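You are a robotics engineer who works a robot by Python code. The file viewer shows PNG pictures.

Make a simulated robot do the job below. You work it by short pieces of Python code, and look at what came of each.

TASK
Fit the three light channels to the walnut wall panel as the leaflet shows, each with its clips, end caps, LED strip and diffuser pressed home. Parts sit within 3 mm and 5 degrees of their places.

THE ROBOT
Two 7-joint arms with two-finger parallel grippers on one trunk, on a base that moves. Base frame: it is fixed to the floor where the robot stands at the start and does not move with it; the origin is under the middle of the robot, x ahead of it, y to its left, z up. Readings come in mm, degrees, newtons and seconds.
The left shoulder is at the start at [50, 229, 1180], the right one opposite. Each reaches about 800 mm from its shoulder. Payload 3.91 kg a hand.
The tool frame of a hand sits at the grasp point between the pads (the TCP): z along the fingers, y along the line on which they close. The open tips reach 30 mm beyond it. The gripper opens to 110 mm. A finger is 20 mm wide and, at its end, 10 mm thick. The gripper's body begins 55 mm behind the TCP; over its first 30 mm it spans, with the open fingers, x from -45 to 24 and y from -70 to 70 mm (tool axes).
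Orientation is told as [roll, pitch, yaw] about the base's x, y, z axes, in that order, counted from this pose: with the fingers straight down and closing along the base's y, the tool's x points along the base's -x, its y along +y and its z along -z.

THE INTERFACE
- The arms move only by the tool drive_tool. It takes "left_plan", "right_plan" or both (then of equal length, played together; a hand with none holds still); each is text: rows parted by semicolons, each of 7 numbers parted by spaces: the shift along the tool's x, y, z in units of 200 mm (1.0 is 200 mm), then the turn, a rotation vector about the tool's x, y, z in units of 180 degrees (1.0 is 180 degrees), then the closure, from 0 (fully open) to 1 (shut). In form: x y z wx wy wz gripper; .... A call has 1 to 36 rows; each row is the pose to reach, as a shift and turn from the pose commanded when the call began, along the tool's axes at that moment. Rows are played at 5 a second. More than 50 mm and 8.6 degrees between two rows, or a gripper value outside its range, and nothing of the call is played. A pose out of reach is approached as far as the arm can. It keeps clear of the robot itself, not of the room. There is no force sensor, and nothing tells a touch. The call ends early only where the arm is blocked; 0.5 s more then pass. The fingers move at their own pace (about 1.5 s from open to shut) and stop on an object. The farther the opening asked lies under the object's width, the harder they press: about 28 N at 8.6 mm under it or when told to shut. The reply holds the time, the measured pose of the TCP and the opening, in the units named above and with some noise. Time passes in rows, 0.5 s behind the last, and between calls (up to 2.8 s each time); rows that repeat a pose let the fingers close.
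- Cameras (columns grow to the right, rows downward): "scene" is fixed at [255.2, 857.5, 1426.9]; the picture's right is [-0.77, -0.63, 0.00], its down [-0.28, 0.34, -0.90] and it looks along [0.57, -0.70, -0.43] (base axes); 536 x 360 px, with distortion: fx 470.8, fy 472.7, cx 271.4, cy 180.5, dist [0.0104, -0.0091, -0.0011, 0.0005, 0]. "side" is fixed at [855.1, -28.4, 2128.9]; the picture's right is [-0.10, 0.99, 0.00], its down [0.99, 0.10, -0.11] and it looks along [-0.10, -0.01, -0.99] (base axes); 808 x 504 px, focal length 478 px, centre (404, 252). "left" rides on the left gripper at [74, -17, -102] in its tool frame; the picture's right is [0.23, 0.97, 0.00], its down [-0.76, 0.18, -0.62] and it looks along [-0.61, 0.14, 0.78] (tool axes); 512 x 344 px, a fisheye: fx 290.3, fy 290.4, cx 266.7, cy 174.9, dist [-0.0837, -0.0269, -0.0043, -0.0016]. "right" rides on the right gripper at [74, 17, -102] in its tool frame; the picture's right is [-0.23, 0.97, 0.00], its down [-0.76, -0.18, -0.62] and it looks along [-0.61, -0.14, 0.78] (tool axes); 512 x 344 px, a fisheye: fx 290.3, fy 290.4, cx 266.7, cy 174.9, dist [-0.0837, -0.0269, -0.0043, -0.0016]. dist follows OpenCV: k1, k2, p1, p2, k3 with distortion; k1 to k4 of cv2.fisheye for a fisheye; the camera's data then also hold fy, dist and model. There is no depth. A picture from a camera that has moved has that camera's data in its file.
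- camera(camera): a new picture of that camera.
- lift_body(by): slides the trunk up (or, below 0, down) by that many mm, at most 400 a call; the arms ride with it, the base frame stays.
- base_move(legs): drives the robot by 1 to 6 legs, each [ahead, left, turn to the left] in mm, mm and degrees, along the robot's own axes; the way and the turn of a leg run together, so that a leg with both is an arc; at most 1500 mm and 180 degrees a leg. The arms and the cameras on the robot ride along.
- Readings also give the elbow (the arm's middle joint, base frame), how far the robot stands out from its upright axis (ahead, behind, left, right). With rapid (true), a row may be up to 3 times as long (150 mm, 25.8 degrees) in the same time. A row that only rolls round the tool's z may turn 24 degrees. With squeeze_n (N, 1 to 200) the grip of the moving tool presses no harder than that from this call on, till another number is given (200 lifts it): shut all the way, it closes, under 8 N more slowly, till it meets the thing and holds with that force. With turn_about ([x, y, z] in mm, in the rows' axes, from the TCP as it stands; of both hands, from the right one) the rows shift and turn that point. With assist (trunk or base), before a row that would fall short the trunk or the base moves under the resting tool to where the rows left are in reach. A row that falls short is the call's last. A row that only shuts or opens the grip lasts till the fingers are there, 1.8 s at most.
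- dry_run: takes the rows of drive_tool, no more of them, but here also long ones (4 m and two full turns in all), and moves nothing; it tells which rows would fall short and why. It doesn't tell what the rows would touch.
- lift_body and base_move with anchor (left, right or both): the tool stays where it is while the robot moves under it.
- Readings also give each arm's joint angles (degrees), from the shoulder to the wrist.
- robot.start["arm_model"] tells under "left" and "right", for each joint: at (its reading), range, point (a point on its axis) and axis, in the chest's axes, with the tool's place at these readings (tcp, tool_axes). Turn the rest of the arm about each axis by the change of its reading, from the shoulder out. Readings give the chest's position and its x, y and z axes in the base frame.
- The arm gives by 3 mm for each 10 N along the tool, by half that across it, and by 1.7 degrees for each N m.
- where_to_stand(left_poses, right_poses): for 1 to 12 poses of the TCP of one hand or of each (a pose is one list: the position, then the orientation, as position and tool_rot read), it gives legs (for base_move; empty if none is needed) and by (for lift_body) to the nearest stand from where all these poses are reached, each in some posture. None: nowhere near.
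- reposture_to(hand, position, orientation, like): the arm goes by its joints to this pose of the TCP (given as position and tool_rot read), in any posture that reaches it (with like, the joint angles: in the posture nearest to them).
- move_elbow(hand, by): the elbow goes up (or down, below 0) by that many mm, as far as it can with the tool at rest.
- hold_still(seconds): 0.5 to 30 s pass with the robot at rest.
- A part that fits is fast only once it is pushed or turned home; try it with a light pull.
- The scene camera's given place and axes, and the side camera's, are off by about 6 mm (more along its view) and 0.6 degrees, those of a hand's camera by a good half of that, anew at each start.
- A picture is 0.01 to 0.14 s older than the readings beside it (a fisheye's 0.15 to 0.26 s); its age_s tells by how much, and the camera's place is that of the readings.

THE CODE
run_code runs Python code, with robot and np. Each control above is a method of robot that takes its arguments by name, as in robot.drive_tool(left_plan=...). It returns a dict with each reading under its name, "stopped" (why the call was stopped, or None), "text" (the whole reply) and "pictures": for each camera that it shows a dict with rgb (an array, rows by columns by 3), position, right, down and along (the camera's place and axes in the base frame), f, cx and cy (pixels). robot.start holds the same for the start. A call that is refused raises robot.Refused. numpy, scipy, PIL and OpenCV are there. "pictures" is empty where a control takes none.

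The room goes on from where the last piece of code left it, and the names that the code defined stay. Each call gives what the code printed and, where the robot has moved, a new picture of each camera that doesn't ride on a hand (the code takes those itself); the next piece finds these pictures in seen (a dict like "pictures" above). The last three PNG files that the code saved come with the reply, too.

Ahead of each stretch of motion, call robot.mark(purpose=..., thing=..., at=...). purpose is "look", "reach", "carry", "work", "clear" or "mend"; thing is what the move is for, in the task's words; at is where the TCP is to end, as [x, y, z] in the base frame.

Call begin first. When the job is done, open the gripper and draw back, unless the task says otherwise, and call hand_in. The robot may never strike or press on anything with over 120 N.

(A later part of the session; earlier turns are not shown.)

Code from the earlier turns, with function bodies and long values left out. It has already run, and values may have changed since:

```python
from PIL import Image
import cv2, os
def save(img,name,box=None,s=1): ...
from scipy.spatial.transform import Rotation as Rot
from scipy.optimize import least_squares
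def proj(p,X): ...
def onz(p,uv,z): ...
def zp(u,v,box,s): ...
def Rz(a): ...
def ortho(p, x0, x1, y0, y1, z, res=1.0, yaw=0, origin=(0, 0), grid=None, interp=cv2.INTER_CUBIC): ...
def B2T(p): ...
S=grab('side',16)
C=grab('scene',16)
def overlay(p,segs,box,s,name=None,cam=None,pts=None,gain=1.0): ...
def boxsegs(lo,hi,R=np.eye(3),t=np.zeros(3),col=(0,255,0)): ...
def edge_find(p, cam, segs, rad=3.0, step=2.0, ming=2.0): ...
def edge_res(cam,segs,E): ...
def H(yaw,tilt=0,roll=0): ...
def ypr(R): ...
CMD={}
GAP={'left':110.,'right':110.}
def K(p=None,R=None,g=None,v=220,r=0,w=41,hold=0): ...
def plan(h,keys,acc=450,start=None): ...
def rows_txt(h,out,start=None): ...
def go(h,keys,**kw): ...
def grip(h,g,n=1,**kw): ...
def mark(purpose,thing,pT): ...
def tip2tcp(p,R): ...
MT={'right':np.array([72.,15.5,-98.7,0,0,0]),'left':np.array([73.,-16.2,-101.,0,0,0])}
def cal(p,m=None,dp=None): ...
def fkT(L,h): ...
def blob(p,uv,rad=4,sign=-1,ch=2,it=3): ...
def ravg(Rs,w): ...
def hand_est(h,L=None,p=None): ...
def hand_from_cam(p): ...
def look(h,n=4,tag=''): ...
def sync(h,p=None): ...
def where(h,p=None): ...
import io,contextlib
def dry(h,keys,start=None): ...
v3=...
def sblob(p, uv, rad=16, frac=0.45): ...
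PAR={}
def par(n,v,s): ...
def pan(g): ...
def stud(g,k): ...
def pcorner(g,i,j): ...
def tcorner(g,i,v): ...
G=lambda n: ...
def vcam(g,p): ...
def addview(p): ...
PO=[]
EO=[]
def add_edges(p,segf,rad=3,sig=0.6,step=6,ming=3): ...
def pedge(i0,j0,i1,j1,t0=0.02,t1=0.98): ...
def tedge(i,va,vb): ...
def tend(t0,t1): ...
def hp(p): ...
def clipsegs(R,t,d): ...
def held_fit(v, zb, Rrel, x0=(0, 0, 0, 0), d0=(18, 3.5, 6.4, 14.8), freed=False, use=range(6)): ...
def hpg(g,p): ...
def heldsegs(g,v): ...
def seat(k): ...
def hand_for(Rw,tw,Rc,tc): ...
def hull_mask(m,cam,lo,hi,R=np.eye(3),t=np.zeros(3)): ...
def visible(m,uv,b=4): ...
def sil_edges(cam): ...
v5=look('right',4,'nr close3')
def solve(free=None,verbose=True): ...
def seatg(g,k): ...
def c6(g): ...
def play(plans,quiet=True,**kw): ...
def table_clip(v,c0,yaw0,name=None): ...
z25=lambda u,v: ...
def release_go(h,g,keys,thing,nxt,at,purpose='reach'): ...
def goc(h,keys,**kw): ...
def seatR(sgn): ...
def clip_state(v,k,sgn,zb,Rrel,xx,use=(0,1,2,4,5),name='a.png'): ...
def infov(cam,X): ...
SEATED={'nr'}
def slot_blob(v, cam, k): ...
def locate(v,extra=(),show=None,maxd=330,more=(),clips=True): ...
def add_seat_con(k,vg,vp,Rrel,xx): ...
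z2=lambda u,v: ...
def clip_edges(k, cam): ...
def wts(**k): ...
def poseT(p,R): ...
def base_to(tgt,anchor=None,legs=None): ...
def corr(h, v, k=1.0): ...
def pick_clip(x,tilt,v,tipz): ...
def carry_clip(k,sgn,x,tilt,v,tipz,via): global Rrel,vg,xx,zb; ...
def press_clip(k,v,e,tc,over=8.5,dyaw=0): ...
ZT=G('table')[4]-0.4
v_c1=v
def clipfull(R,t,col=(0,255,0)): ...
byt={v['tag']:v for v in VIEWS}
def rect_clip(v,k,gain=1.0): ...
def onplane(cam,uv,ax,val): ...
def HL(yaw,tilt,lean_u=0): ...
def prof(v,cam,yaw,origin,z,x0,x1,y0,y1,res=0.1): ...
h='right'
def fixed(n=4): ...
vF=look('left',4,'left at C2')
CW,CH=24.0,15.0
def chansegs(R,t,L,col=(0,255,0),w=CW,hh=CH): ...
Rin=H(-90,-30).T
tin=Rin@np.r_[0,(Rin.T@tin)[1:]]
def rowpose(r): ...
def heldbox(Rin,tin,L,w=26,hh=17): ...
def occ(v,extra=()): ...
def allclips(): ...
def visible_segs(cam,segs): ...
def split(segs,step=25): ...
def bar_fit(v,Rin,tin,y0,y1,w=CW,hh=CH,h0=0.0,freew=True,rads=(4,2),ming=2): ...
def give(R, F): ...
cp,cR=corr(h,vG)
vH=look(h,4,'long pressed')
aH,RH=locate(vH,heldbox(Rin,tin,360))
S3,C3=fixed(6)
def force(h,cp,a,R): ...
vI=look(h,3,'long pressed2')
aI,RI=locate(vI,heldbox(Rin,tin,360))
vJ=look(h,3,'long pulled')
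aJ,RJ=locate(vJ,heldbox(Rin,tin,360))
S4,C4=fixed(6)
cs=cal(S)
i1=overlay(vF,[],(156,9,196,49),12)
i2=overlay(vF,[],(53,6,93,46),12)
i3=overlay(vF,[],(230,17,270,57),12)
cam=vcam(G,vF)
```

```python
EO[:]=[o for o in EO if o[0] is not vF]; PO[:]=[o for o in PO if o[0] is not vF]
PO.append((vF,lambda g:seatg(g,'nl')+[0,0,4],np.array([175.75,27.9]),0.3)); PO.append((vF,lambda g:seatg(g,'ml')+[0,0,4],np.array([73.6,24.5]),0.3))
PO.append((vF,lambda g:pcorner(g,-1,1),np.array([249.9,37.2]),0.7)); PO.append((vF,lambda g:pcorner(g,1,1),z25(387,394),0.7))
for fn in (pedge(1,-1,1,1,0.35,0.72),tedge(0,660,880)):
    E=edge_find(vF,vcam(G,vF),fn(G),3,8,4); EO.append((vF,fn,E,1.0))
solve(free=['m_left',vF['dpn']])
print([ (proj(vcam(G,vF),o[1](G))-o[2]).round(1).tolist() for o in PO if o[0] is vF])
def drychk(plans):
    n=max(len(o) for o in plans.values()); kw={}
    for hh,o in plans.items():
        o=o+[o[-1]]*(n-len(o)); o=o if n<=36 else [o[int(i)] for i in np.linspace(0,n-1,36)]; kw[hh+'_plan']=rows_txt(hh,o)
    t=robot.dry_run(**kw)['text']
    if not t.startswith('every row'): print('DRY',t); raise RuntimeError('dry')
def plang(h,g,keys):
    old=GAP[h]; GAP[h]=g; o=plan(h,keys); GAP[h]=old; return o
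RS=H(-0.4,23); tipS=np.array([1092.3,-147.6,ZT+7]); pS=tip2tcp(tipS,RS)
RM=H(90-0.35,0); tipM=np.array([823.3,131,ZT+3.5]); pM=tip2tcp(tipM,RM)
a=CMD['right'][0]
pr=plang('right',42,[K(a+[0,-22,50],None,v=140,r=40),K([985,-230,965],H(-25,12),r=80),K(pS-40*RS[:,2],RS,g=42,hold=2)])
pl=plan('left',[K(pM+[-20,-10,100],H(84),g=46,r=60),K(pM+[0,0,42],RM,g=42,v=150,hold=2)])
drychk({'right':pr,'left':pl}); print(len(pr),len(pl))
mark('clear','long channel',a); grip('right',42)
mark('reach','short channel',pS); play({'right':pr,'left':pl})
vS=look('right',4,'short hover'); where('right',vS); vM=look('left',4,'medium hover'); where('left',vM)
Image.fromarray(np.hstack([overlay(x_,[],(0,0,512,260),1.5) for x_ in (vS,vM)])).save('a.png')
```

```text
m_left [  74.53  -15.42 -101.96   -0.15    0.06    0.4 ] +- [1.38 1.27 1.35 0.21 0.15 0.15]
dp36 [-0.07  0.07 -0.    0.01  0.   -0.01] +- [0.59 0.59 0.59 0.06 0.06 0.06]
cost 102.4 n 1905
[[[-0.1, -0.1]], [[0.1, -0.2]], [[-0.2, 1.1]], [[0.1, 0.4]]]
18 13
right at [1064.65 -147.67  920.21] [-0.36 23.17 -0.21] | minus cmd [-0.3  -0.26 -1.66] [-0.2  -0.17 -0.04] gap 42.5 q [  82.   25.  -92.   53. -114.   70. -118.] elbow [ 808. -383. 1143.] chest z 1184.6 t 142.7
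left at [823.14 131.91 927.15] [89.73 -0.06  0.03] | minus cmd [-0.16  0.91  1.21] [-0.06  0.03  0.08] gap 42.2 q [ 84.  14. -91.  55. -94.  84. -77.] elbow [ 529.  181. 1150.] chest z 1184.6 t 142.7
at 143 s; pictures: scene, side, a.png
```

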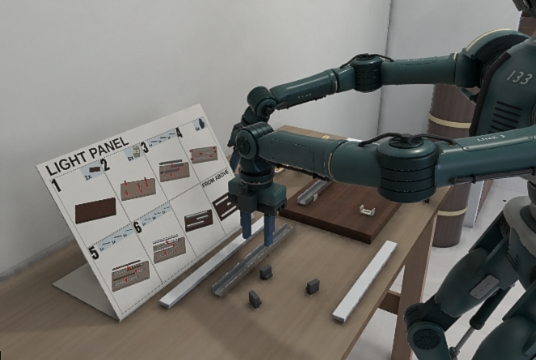

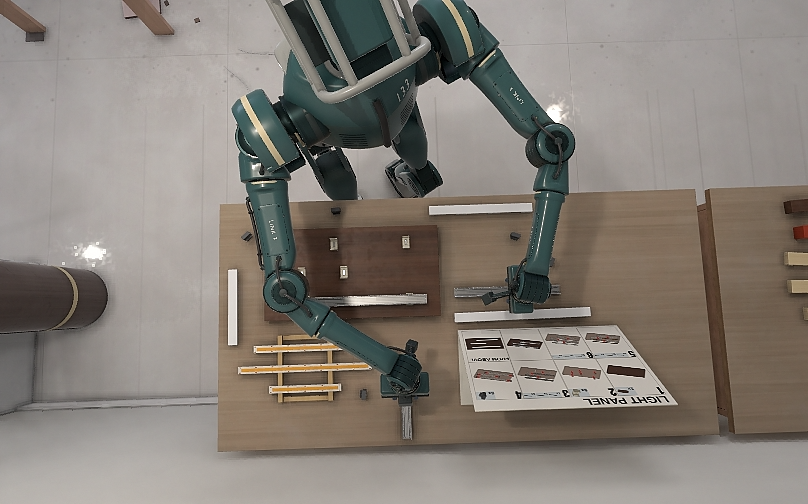

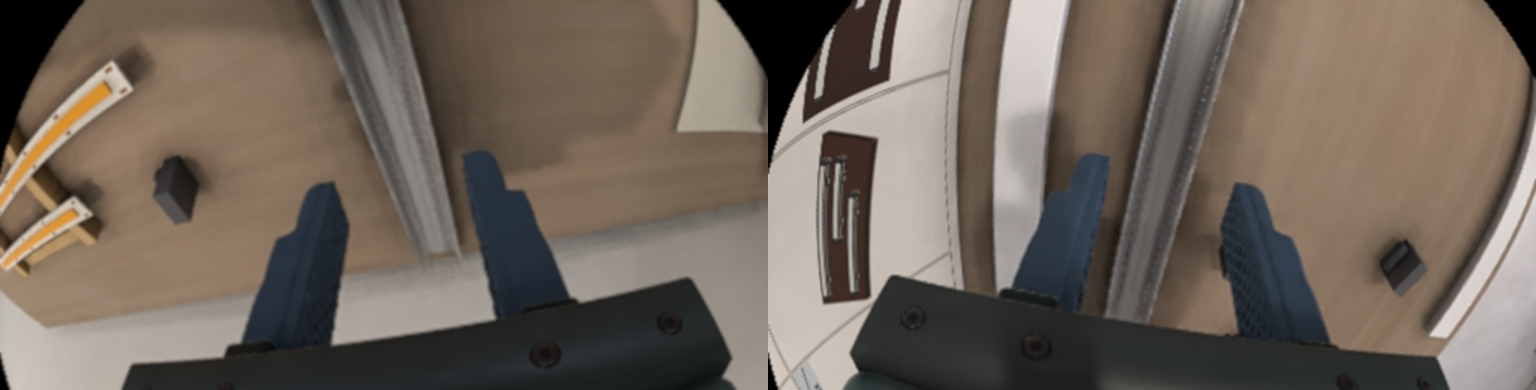

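```python
def world_bar(v,Rw,tw,L,y0,y1,w=CW,hh=CH,**k):
    a,R=hp(v); Ri,ti=bar_fit(v,R.T@Rw,R.T@(tw-a),y0,y1,w,hh,**k); Rw2,tw2=R@Ri,a+R@ti
    print('   world',tw2,np.degrees(Rot.from_matrix(Rw2).as_rotvec())); return Rw2,tw2
RwS,twS=world_bar(vS,Rz(np.radians(-90.4)),np.array([1092.3,-147.6,ZT]),200,-60,80)
RwM,twM=world_bar(vM,Rz(np.radians(-0.35)),np.array([823.3,131,ZT]),280,-55,70)
cam=cal(vS); i1=ortho(dict(cam,flt=vS['flt']),-25,25,-110,110,ZT+14,0.2,yaw=-np.pi/2,origin=(1092,-147),grid=20)
cam=cal(vM); i2=ortho(dict(cam,flt=vM['flt']),798,848,30,250,ZT+14,0.2,grid=20)
Image.fromarray(np.vstack([i1,i2])).save('a.png')
# leaflet plane, rectified
LB0=B2T([912.79,120.56,853.83])+[-1.5,0,0]; LB1=B2T([856.12,537.71,854.35])+[-1.5,0,0]; LT0=B2T([1062.45,139.47,1112.05])+[-1.5,0,0]
ex=(LB0-LB1)/np.linalg.norm(LB0-LB1); ey=(LT0-LB0); ey-=ex*(ey@ex); ey/=np.linalg.norm(ey)
def leaf(v,x0,x1,y0,y1,res=0.2,gain=1.2):
    cam=cal(v); xs=np.arange(x0,x1,res); ys=np.arange(y1,y0,-res); XX,YY=np.meshgrid(xs,ys)
    uv=proj(cam,LB1+XX.reshape(-1,1)*ex+YY.reshape(-1,1)*ey).astype(np.float32)
    return np.clip(cv2.remap((v['flt']*gain).astype(np.float32),uv[:,0].reshape(XX.shape),uv[:,1].reshape(XX.shape),cv2.INTER_CUBIC),0,255).astype(np.uint8)
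vM2=look('left',12,'medium hover2'); save(leaf(vM2,200,425,0,140,0.16),'b.png')
```

```text
bar fit dx,dyaw,w [-0.61  0.26 24.44] n [38, 47] rms 0.72
   world [1092.3  -146.86  850.44] [ -0.    -0.   -90.14]
bar fit dx,dyaw,w [-1.69  0.11 23.33] n [53, 50] rms 0.84
   world [821.61 131.01 850.44] [-0.   -0.   -0.24]
at 143 s; pictures: a.png, b.png
```

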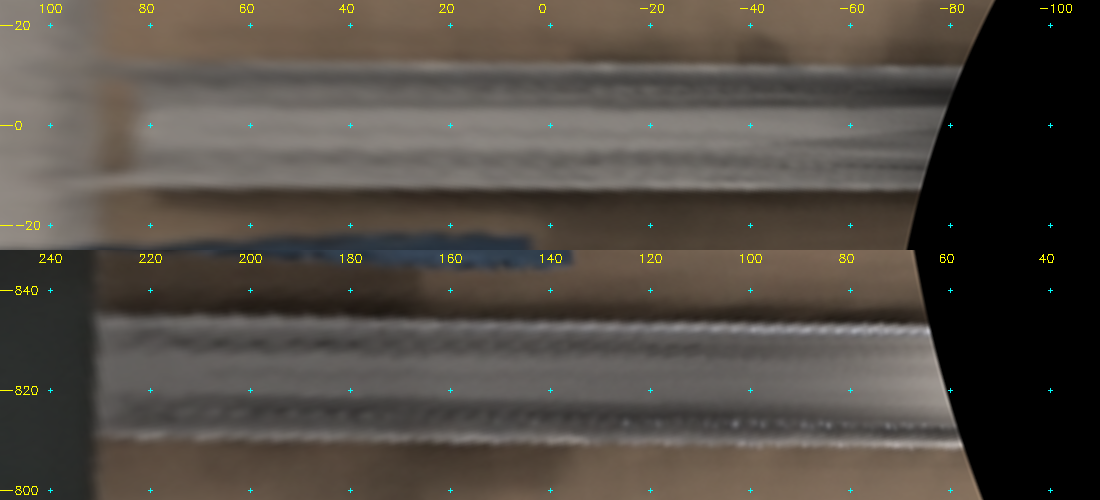

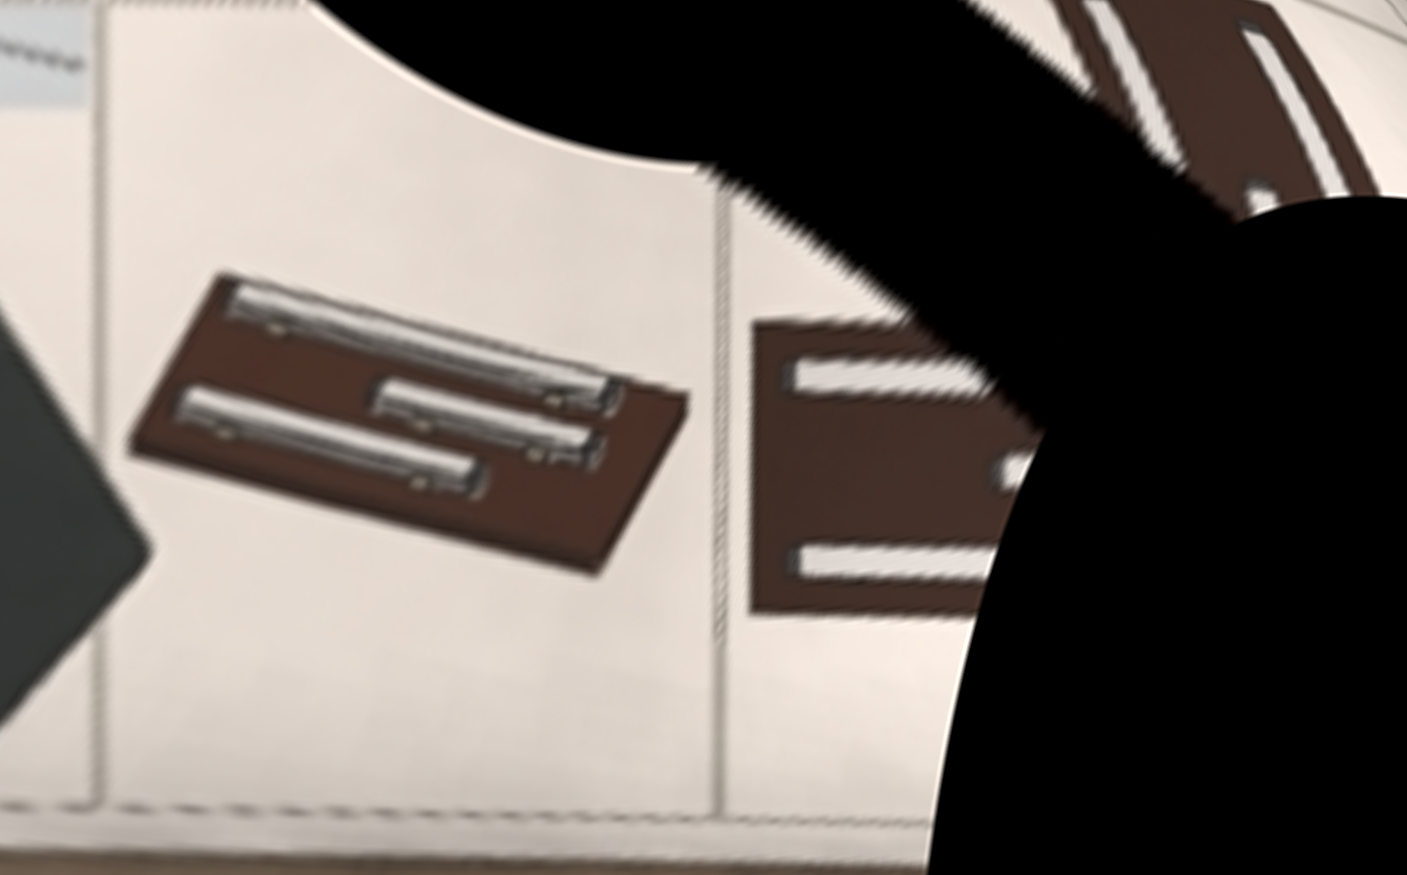

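```python
RwS=Rz(np.radians(-90.3)); twS=np.array([1092.7,-147.1,ZT]); RwM=Rz(np.radians(-0.45)); twM=np.array([821.7,131,ZT])
RS=H(-0.3,23); pS=tip2tcp(twS+[0,0,7],RS); RM=H(90-0.45,0); pM=tip2tcp(twM+[0,0,3.5],RM)
cp,cR=corr('right',vS,0.7); cpl,cRl=corr('left',vM,0.7)
pr=plan('right',[K(cp(pS-14*RS[:,2]),cR(RS),38,v=110,r=10),K(cp(pS),None,37,v=60)]); pl=plan('left',[K(cpl(pM+[0,0,14]),cRl(RM),38,v=110,r=10),K(cpl(pM),None,37,v=60)])
drychk({'right':pr,'left':pl}); mark('reach','short channel',pS); play({'right':pr,'left':pl})
play({hh:[(CMD[hh][0],CMD[hh][1],0)] for hh in ('left','right')})
vSg=look('right',3,'short gripped'); aS,RSg=where('right',vSg); vMg=look('left',3,'medium gripped'); aM,RMg=where('left',vMg)
def inhand(a,R,tw,yawoff):
    Rw=Rz(np.radians(ypr(R)[0]+yawoff)); t=Rw.T@(tw-a); t[0]=0; return R.T@Rw,R.T@Rw@t
RinS,tinS=inhand(aS,RSg,twS,90); RinM,tinM=inhand(aM,RMg,twM,-90); print(RinS.T@tinS,RinM.T@tinM)
h='right'; Rw,tw=rowpose('mid'); pt,Rt=hand_for(Rw,tw,RinS,tinS); a=CMD[h][0]; print(pt,ypr(Rt))
mark('carry','short channel',pt)
goc(h,[K(a+[-15,0,80],None,v=140,r=55),K(pt+[30,10,75],Rt,r=50),K(pt+[0,0,15],None,v=100,hold=2)])
vK=look(h,4,'short over'); where(h,vK); a,R=locate(vK,heldbox(RinS,tinS,200))
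Ri,ti=bar_fit(vK,RinS,tinS,15,60); print('chan minus seat',a+R@ti-tw,np.degrees(Rot.from_matrix(R@Ri@Rw.T).as_rotvec()))
cam=vcam(G,vK); overlay(vK,visible_segs(cam,split(allclips()+chansegs(R@RinS,a+R@tinS,200,(255,255,0)))),(0,0,512,250),2.8,'a.png',cam=cam)
```

```text
right at [1079.92 -145.06  886.24] [-0.4  22.99  0.17] | minus cmd [-1.27  1.8   0.02] [ 0.02 -0.11 -0.06] gap 23.0 q [  78.   20.  -91.   42. -113.   64. -123.] elbow [ 802. -356. 1120.] chest z 1184.6 t 144.9
left at [821.48 132.27 883.15] [89.21 -0.02  0.12] | minus cmd [-0.33  1.9   0.06] [-0.06  0.14 -0.28] gap 23.0 q [ 80.  13. -93.  52. -95.  80. -79.] elbow [ 530.  174. 1126.] chest z 1184.6 t 144.9
[ -0.   -12.79 -35.8 ] [ -0.    -1.26 -32.71]
[ 757.89 -338.59  914.86] [-90.59  22.99   0.17]
right at [ 756.76 -338.5   928.72] [-90.63  22.97   0.03] | minus cmd [-1.13  0.09 -1.14] [ 0.03  0.13 -0.09] gap 23.0 q [  92.   58. -108.  127.  -96.   99.    9.] elbow [ 781. -555. 1182.] chest z 1178.9 t 148.8
dp37 [ 0.57  1.01  0.8  -0.04  0.06  0.02] +- [0.2  0.46 0.11 0.05 0.05 0.05]
  pts [('fr*', [11.8, -1.4])] edges [(54, -0.05, 0.08), (35, -0.06, 0.12), (5, -0.97, 0.22), (28, -0.09, 0.47)]
bar fit dx,dyaw,w [-0.84 -0.54 24.76] n [25, 15] rms 0.53
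chan minus seat [-1.65  1.1  14.67] [-0.01  0.18 -0.61]
at 149 s; pictures: scene, side, a.png
```

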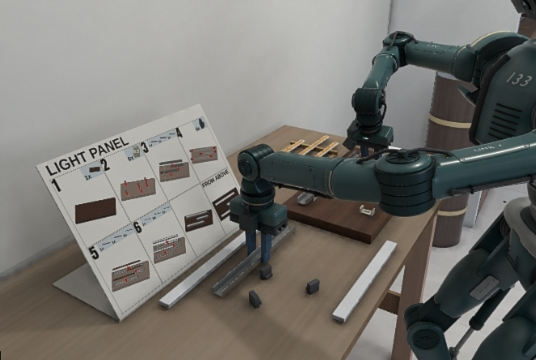

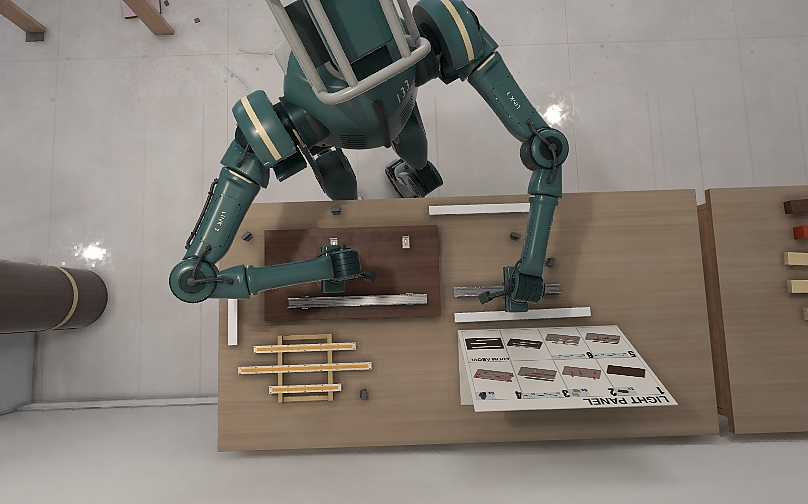

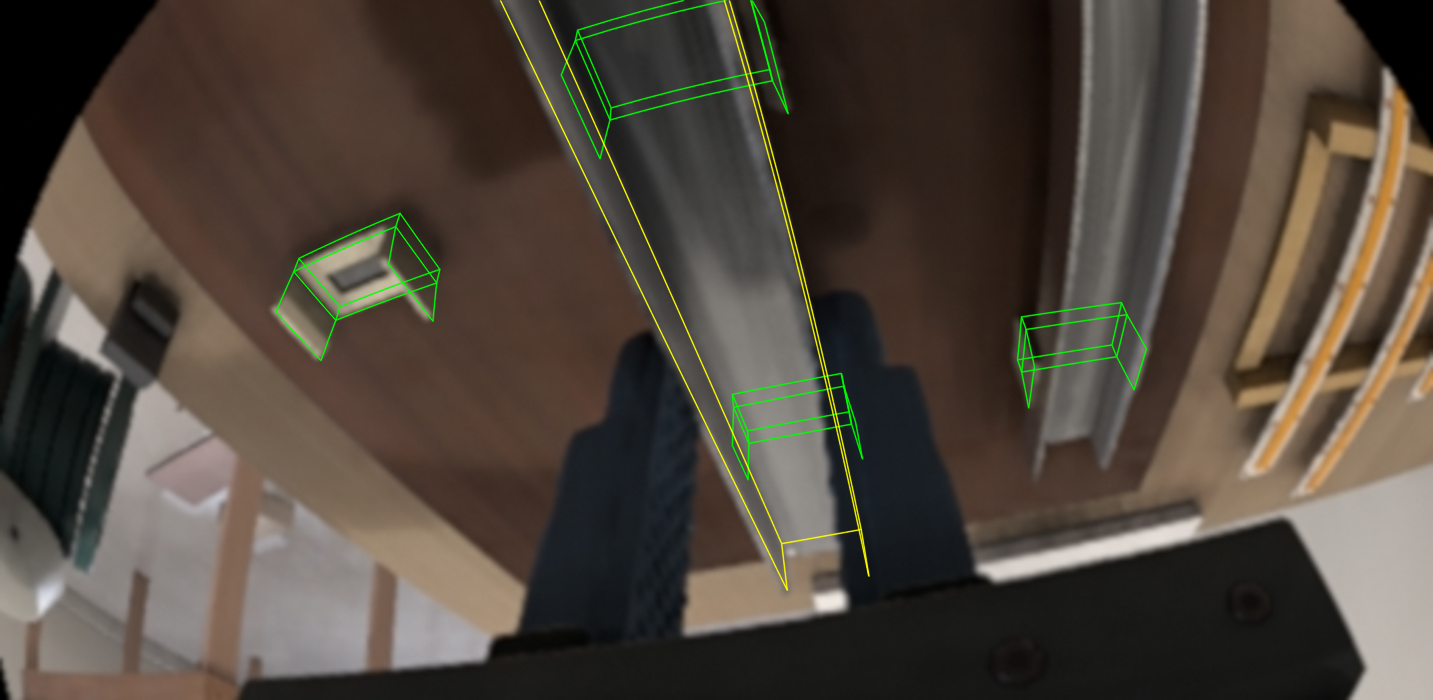

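```python
SEATED-= {'fr','fl'}
a,R=locate(vK,heldbox(RinS,tinS,200),clips=False)
i1=overlay(vK,[],(170,0,440,230),3,gain=1.6); i2=overlay(vSg,[],(170,0,440,230),3,gain=1.3)
Image.fromarray(np.hstack([i1,i2])).save('a.png')
cam=vcam(G,vK)
im=ortho(dict(cam,flt=vK['flt']*1.6),665,860,-470,-270,tw[2]+14.6+15,0.25,grid=20); save(im,'b.png'); print(seat('mr'),seat('ml'))
```

```text
dp37 [ 0.31 -0.27  0.86 -0.04  0.01 -0.01] +- [0.2  0.54 0.11 0.05 0.05 0.05]
  pts [] edges [(54, 0.02, 0.08), (35, 0.07, 0.11), (5, -0.39, 0.19), (27, -0.15, 0.34)]
[ 757.23 -406.41  875.06] [ 758.28 -296.35  875.06]
at 149 s; pictures: a.png, b.png
```

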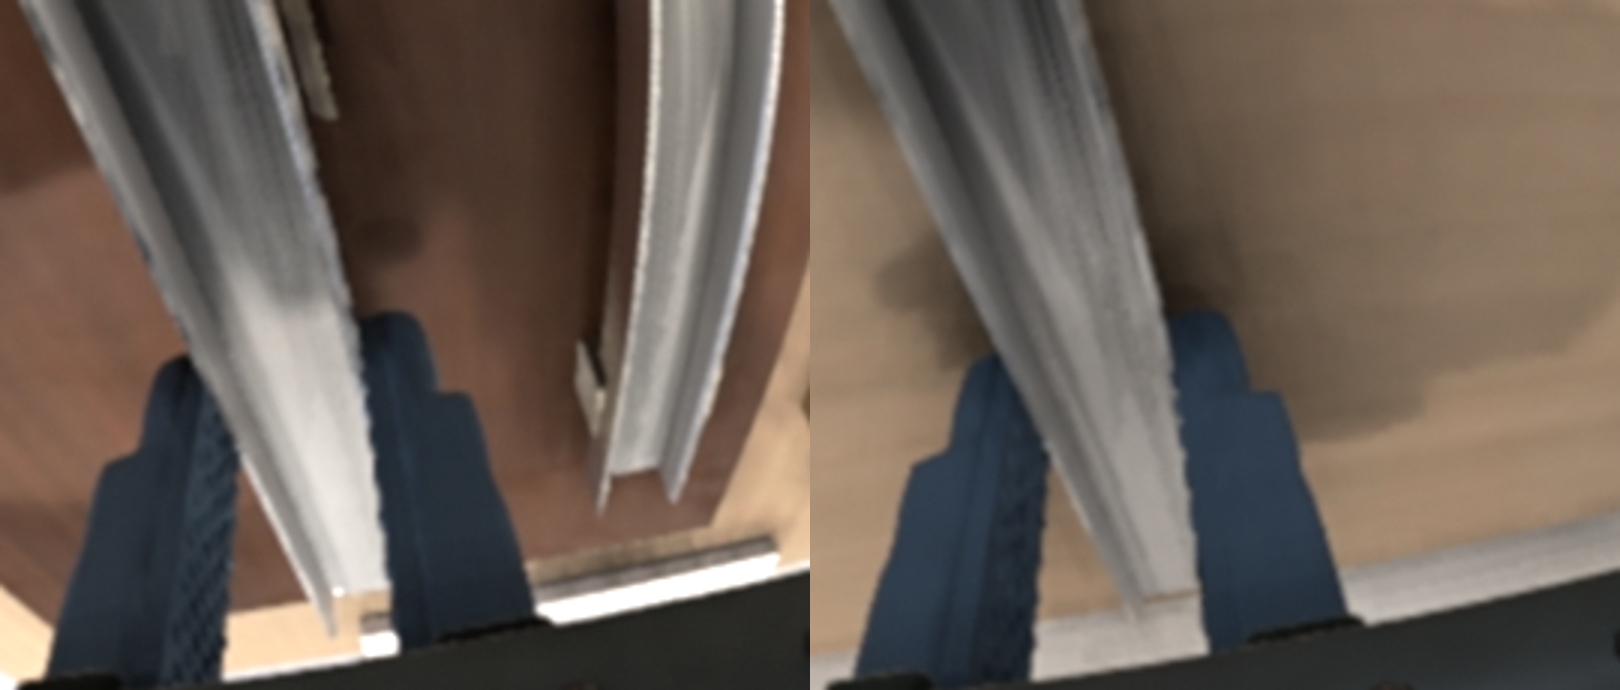

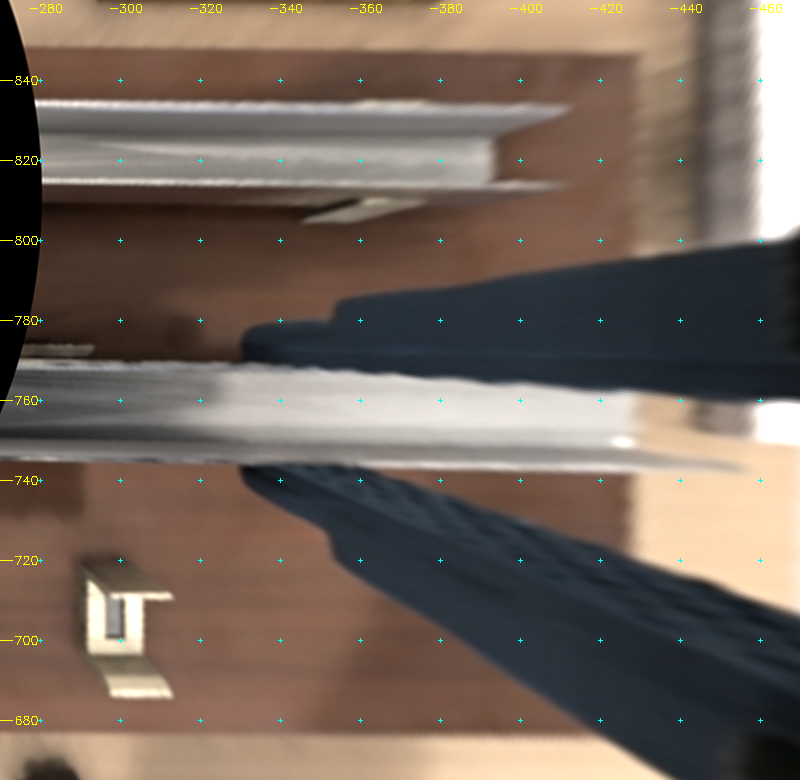

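```python
CH=16.3
def press_bar(h,v,Rin,tin,L,e,dyaw,thing,F=32,first=3.0,pull=6,slow=12,loc=True,dpitch=0):
    cp,cR=corr(h,v); a,R=hp(v); R1=Rz(np.radians(dyaw))@Rot.from_euler('x',dpitch,degrees=True).as_matrix()@R; cen=a+R@tin-e; tgt=cen-R1@tin; hb=heldbox(Rin,tin,L)
    mark('work',thing,tgt)
    go(h,[K(cp(tgt+[0,0,e[2]-first*0.5]),cR(R1),v=15,r=1),K(cp(tgt),None,v=22,r=1),K(cp(tgt+give(R1,[0,0,-F])),None,v=20,hold=1)])
    vp=look(h,3,thing+' pressed'); ap,Rp_=locate(vp,hb,clips=False); f=force(h,cp,ap,Rp_); print('pressed: minus target',ap-tgt,'force',f)
    if (ap-tgt)[2]>2.5 or f[2]>-18: print('CHECK'); return False,vp,None
    go(h,[K(cp(ap+give(Rp_,[0,0,pull])),None,v=25,hold=2)])
    vq=look(h,3,thing+' pulled'); aq,Rq=locate(vq,hb,clips=False); print('rise',aq-ap,'force',force(h,cp,aq,Rq))
    return (aq-ap)[2]<0.6,vp,vq
ok,vp,vq=press_bar('right',vK,RinS,tinS,200,np.array([-1.0,-0.7,14.7]),0.33,'short channel'); print(ok)
Image.fromarray(np.hstack([overlay(x_,[],(170,0,440,230),2.6,gain=1.6) for x_ in (vp,vq) if x_])).save('a.png')
```

```text
dp38 [ 0.45 -0.    0.42  0.04 -0.   -0.02] +- [0.2  0.6  0.1  0.05 0.05 0.05]
  pts [] edges [(63, -0.01, 0.18), (36, 0.04, 0.07), (27, -0.06, 0.3)]
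pressed: minus target [-0.13 -1.61 -2.87] force [  0.87   6.53 -22.97]
dp39 [ 0.71 -0.01 -0.03 -0.01 -0.01 -0.01] +- [0.2  0.6  0.1  0.05 0.05 0.05]
  pts [] edges [(63, 0.01, 0.07), (36, 0.07, 0.12), (27, -0.1, 0.22)]
rise [ 0.08 -0.45  0.05] force [-0.54  2.81  5.27]
True
at 151 s; pictures: scene, side, a.png
```

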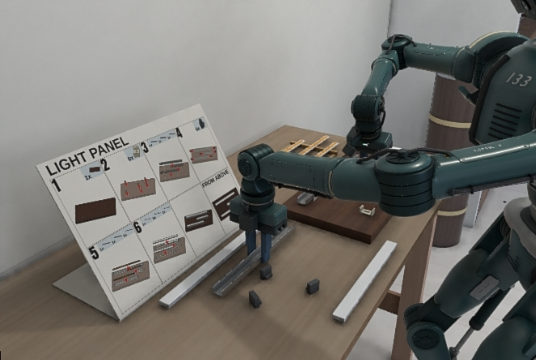

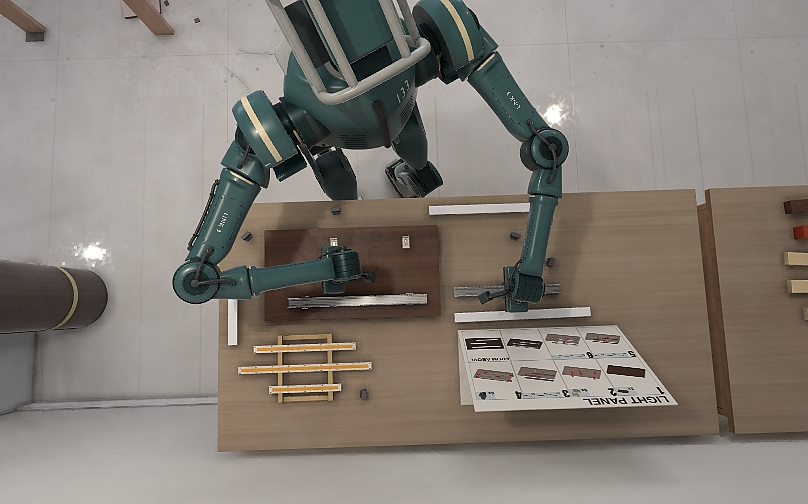

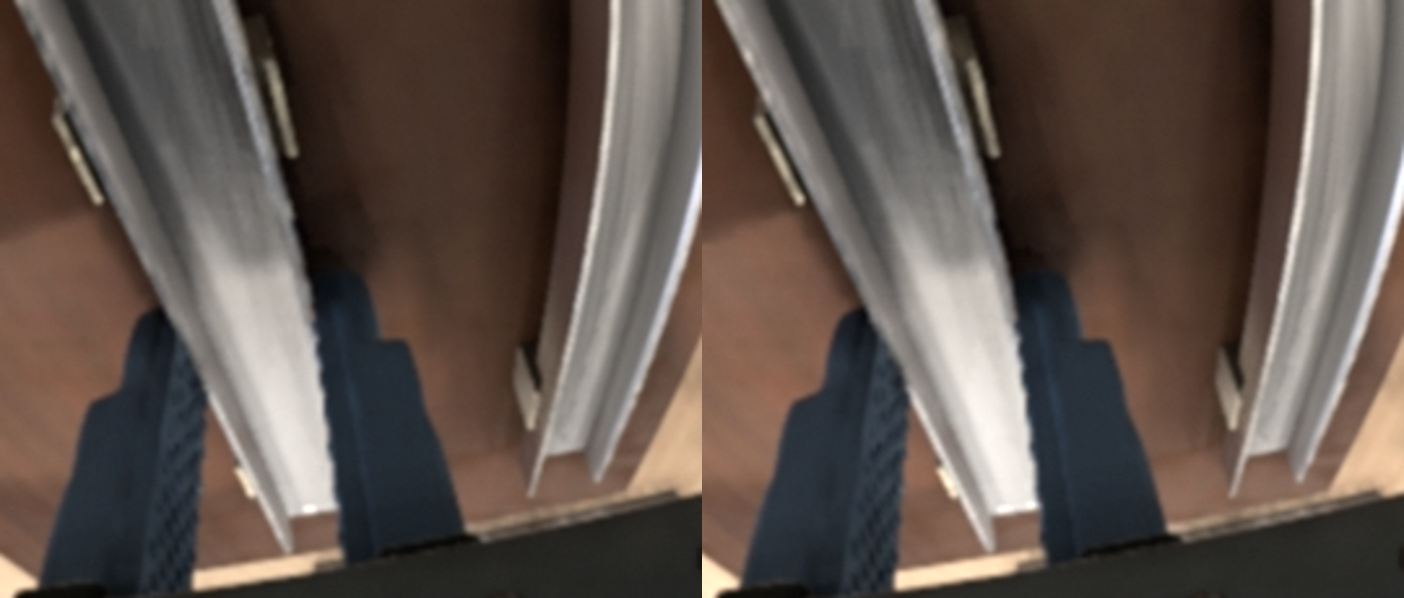

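```python
Rp,tp=pan(G); _,twf=rowpose('far')
def wallview(v,u0,y0,y1,z0,z1,res=0.1,gain=1.6):
    cam=vcam(G,v) if 'dpn' in v else cal(v); ys=np.arange(y1,y0,-res); zs=np.arange(z1,z0,-res); YY,ZZ=np.meshgrid(ys,zs)
    P=np.stack([np.full(YY.size,u0),YY.ravel(),ZZ.ravel()],1)@Rp.T+tp; uv=proj(cam,P).astype(np.float32)
    im=np.clip(cv2.remap((v['flt']*gain).astype(np.float32),uv[:,0].reshape(YY.shape),uv[:,1].reshape(YY.shape),cv2.INTER_CUBIC),0,255).astype(np.uint8).copy()
    for z in range(int(np.ceil(z0/5)*5),int(z1),5):
        r=int((z1-z)/res); cv2.line(im,(0,r),(14,r),(255,255,0)); cv2.putText(im,str(z),(16,r+4),0,0.4,(255,255,0))
    for y in range(int(np.ceil(y0/10)*10),int(y1),10):
        c=int((y1-y)/res); cv2.line(im,(c,0),(c,8),(255,255,0)); cv2.putText(im,str(y),(c-14,20),0,0.4,(255,255,0))
    return im
ims=[wallview(x_,74.8-12,-175,-40,-6,28) for x_ in (vK,vq)]+[wallview(x_,74.8+10.5,-175,-40,-6,28) for x_ in (vq,)]
Image.fromarray(np.vstack(ims)).save('a.png'); print(vcam(G,vK)['position'],vcam(G,vq)['position'])
```

```text
[ 774.19 -233.71  994.15] [ 774.91 -234.8   976.23]
at 151 s; pictures: a.png
```

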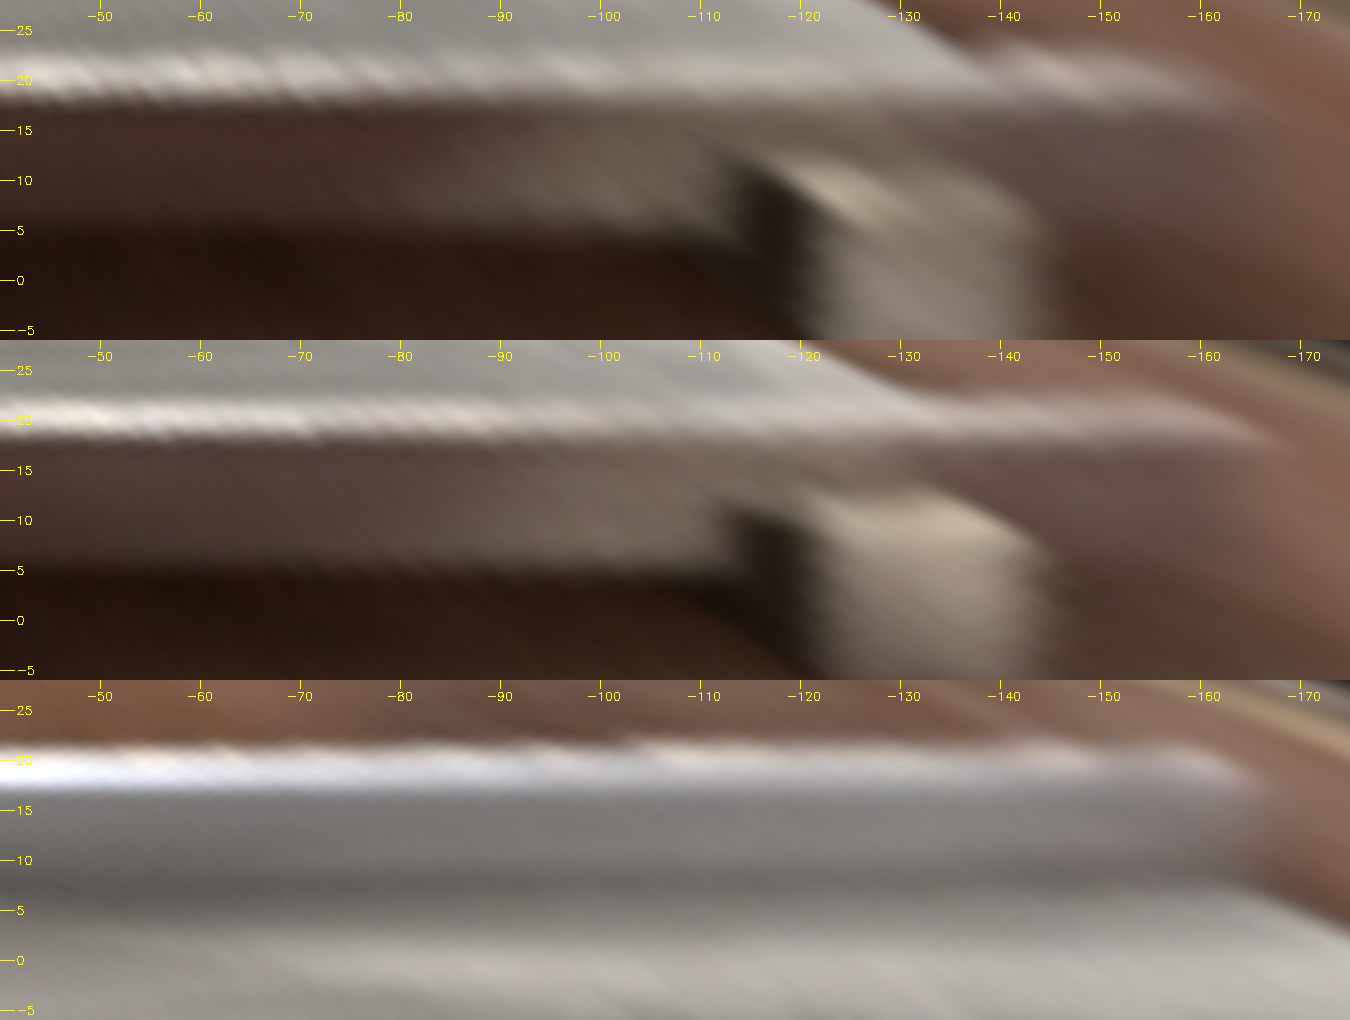

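```python
CH=14.0; tinM=tinM+RinM@np.array([0,0,2.4])
def crop_at(v,X,r=30,s=8,gain=2.0,segs=()):
    cam=vcam(G,v) if 'dpn' in v else cal(v); c=np.round(proj(cam,X)[0]).astype(int); box=(c[0]-r,c[1]-r,c[0]+r,c[1]+r)
    print(v.get('tag'),'box',box,'cam',cam['position'].round(0))
    return overlay(v,list(segs),box,s,cam=cam,gain=gain)
cC=[592,-319,ZT+12]; cA_=[1076,-255,ZT+12]
ims=[crop_at(v3,cC),crop_at(v5,cC),crop_at(vM2,[679,162,ZT+12]),crop_at(vS,cA_),crop_at(v_c1,cA_),crop_at(byt['clip2 hover'],cA_)]
Image.fromarray(np.vstack([np.hstack(ims[:3]),np.hstack(ims[3:])])).save('a.png')
save(np.clip(C['flt']*1.5,0,255).astype(np.uint8),'b.png',(240,258,330,315),14)
```

```text
nr hover box (np.int64(357), np.int64(36), np.int64(417), np.int64(96)) cam [ 664. -390. 1055.]
nr close3 box (np.int64(385), np.int64(57), np.int64(445), np.int64(117)) cam [ 667. -392. 1012.]
medium hover2 box (np.int64(391), np.int64(147), np.int64(451), np.int64(207)) cam [ 838.   57. 1029.]
short hover box (np.int64(87), np.int64(99), np.int64(147), np.int64(159)) cam [ 959. -131.  984.]
clip1 hover box (np.int64(110), np.int64(106), np.int64(170), np.int64(166)) cam [1116.  -99. 1004.]
clip2 hover box (np.int64(56), np.int64(-5), np.int64(116), np.int64(55)) cam [1180. -400. 1042.]
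at 151 s; pictures: a.png, b.png
```

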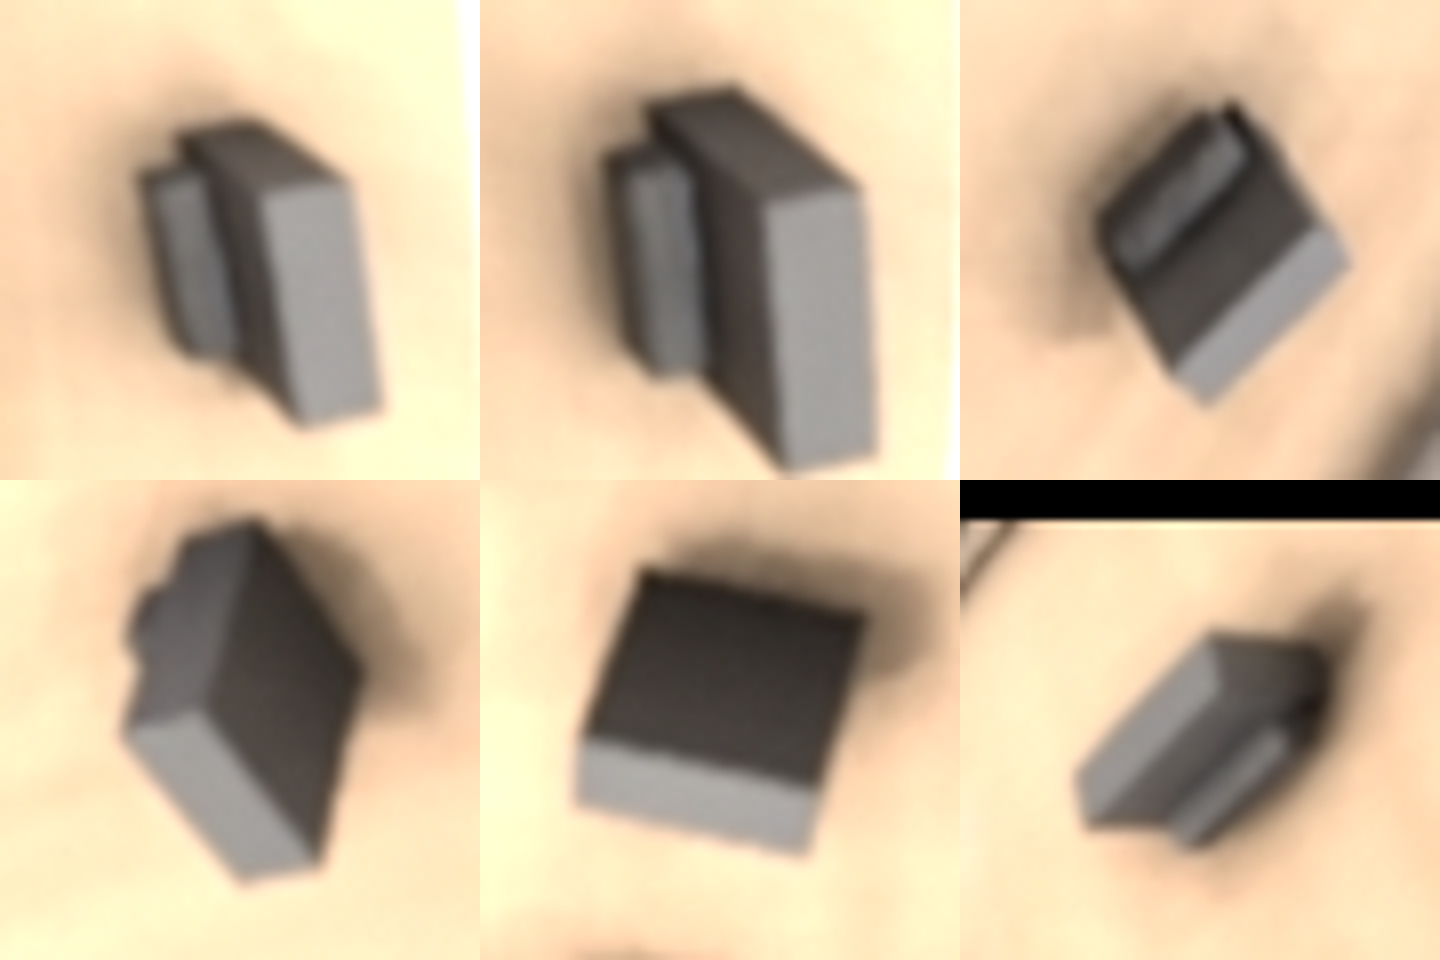

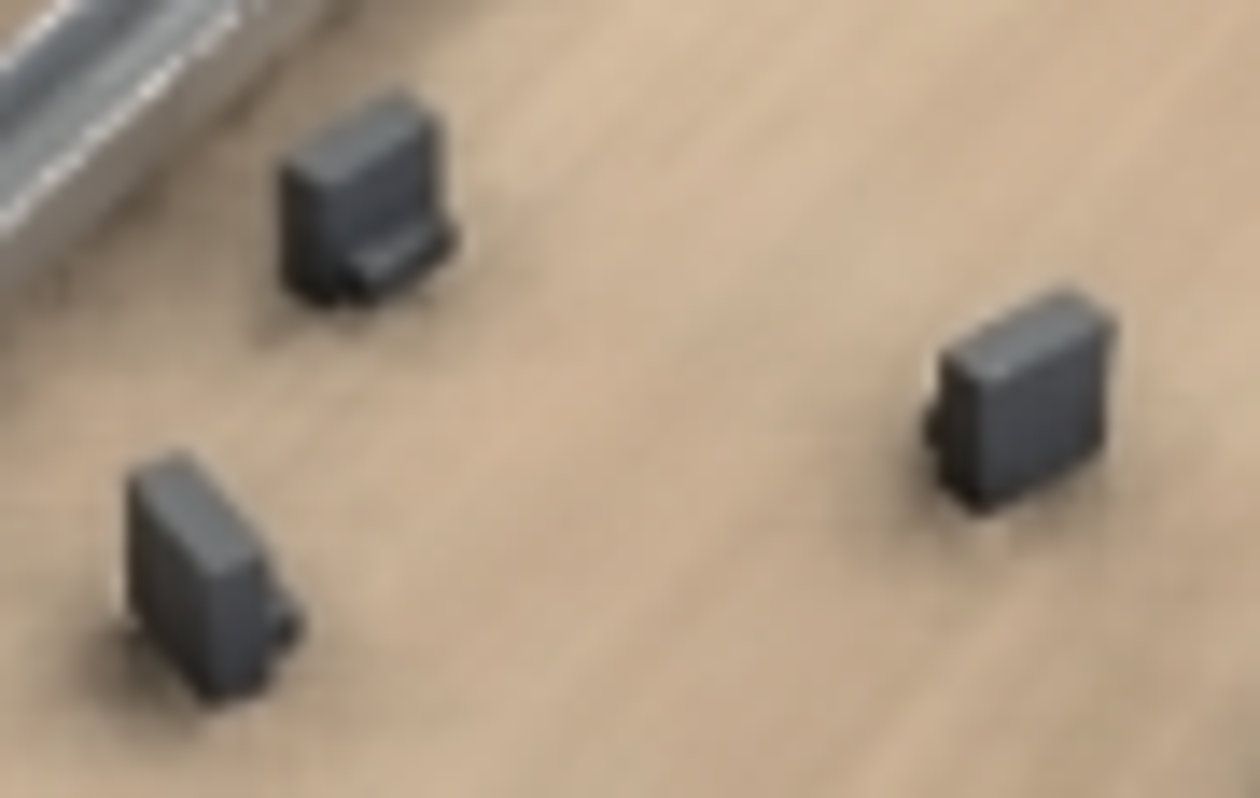

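```python
def cappt(d,n):
    T,W,Hc,Lt,Wt,z0,z1=d
    if n[0]=='p': return np.array([{'f':0,'b':-T}[n[1]],{'+':W/2,'-':-W/2}[n[2]],{'t':Hc,'b':0}[n[3]]])
    return np.array([{'t':Lt,'r':0}[n[1]],{'+':Wt/2,'-':-Wt/2}[n[2]],{'t':z1,'b':z0}[n[3]]])
capobs=[(v3,'C',(357,36),(0,0),{'pf-t':(263,196),'pb-t':(349,181),'pb+t':(386,413),'pf+t':(303,431),'pf-b':(175,134),'pb-b':(253,118),'tt-b':(137,175),'tt-t':(157,183),'tt+t':(198,360),'tt+b':(180,348)}),
(v5,'C',(385,57),(480,0),{'pf-t':(764,205),'pb-t':(861,186),'pb+t':(879,456),'pf+t':(786,474),'pf-b':(642,104),'pb-b':(736,84),'tt-b':(603,156),'tt-t':(627,172),'tt+t':(655,380),'tt+b':(626,350)}),
(vS,'A',(87,99),(0,480),{'pb-t':(203,709),'pf-t':(122,730),'pf+t':(243,888),'pb+t':(322,867),'pb-b':(256,514),'pf-b':(183,540),'pb+b':(363,675),'tt-b':(148,595),'tt-t':(126,640)}),
(v_c1,'A',(110,106),(480,480),{'pb-b':(644,568),'pb+b':(867,615),'pb-t':(583,738),'pb+t':(817,791),'pf-t':(573,803),'pf+t':(808,857)}),
(vM2,'D',(391,147),(960,0),{'pf+t':(1316,223),'pb+t':(1354,266),'pb-t':(1208,410),'pf-t':(1170,366),'pf+b':(1231,97),'tt+t':(1213,121),'tt-t':(1108,238),'tt-b':(1094,218)})]
def capres(x):
    r=[]
    for i,(v,c,b,o,pts) in enumerate(capobs):
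        cam=vcam(G,v) if 'dpn' in v else cal(v); q=x[7+3*'CAD'.index(c):][:3]; sh=x[16+3*i:19+3*i]
        for n,uv in pts.items(): r+=list((proj(cam,Rz(np.radians(q[2]))@cappt(x[:7],n)+[q[0],q[1],ZT]+sh)[0]-zp(uv[0]-o[0],uv[1]-o[1],b,8))/0.5)
        r+=list(sh/0.7)
    return np.array(r)
o=least_squares(capres,np.r_[8,24,25,6,20,2,7,596,-319,0,1076,-259,-90,683,160,-15,np.zeros(15)],loss='soft_l1')
print(o.x[:7],o.x[7:16],np.abs(o.fun).max(),o.fun.std(),np.sqrt(np.diag(np.linalg.inv(o.jac.T@o.jac)))[:7])
CAPD=o.x[:7].copy()
def capsegs(R,t,d=None,col=(0,255,0)):
    T,W,Hc,Lt,Wt,z0,z1=CAPD if d is None else d
    return boxsegs([-T,-W/2,0],[0,W/2,Hc],R,t,col)+boxsegs([0,-Wt/2,z0],[Lt,Wt/2,z1],R,t,(255,255,0))
CAPS={c:o.x[7+3*i:10+3*i].copy() for i,c in enumerate('CAD')}
def capRt(q): return Rz(np.radians(q[2])),np.array([q[0],q[1],ZT])
with contextlib.redirect_stdout(io.StringIO()):
    ims=[crop_at(v,[*CAPS[c][:2],ZT+12],segs=capsegs(np.asarray(capRt(CAPS[c])[0]),capRt(CAPS[c])[1]+o.x[16+3*i:19+3*i])) for i,(v,c,*_) in enumerate(capobs) if i in (1,2,4)]
Image.fromarray(np.hstack(ims)).save('a.png')
cs=cal(S)
Image.fromarray(np.hstack([ortho(dict(cs,flt=S['flt']*1.5),u-30,u+30,v_-30,v_+30,ZT+25,0.2,grid=10) for u,v_ in ((650,-560),(680,160),(775,172),(750,248))])).save('b.png')
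```

```text
[ 8.98 23.36 22.19  5.23 18.45  2.26  6.84] [ 592.35 -315.47    6.46 1074.84 -258.62  -97.25  684.26  157.95  134.46] 36.748352496280745 5.5491727278292515 [0.21 0.21 0.25 0.25 0.35 0.52 0.54]
at 151 s; pictures: a.png, b.png
```

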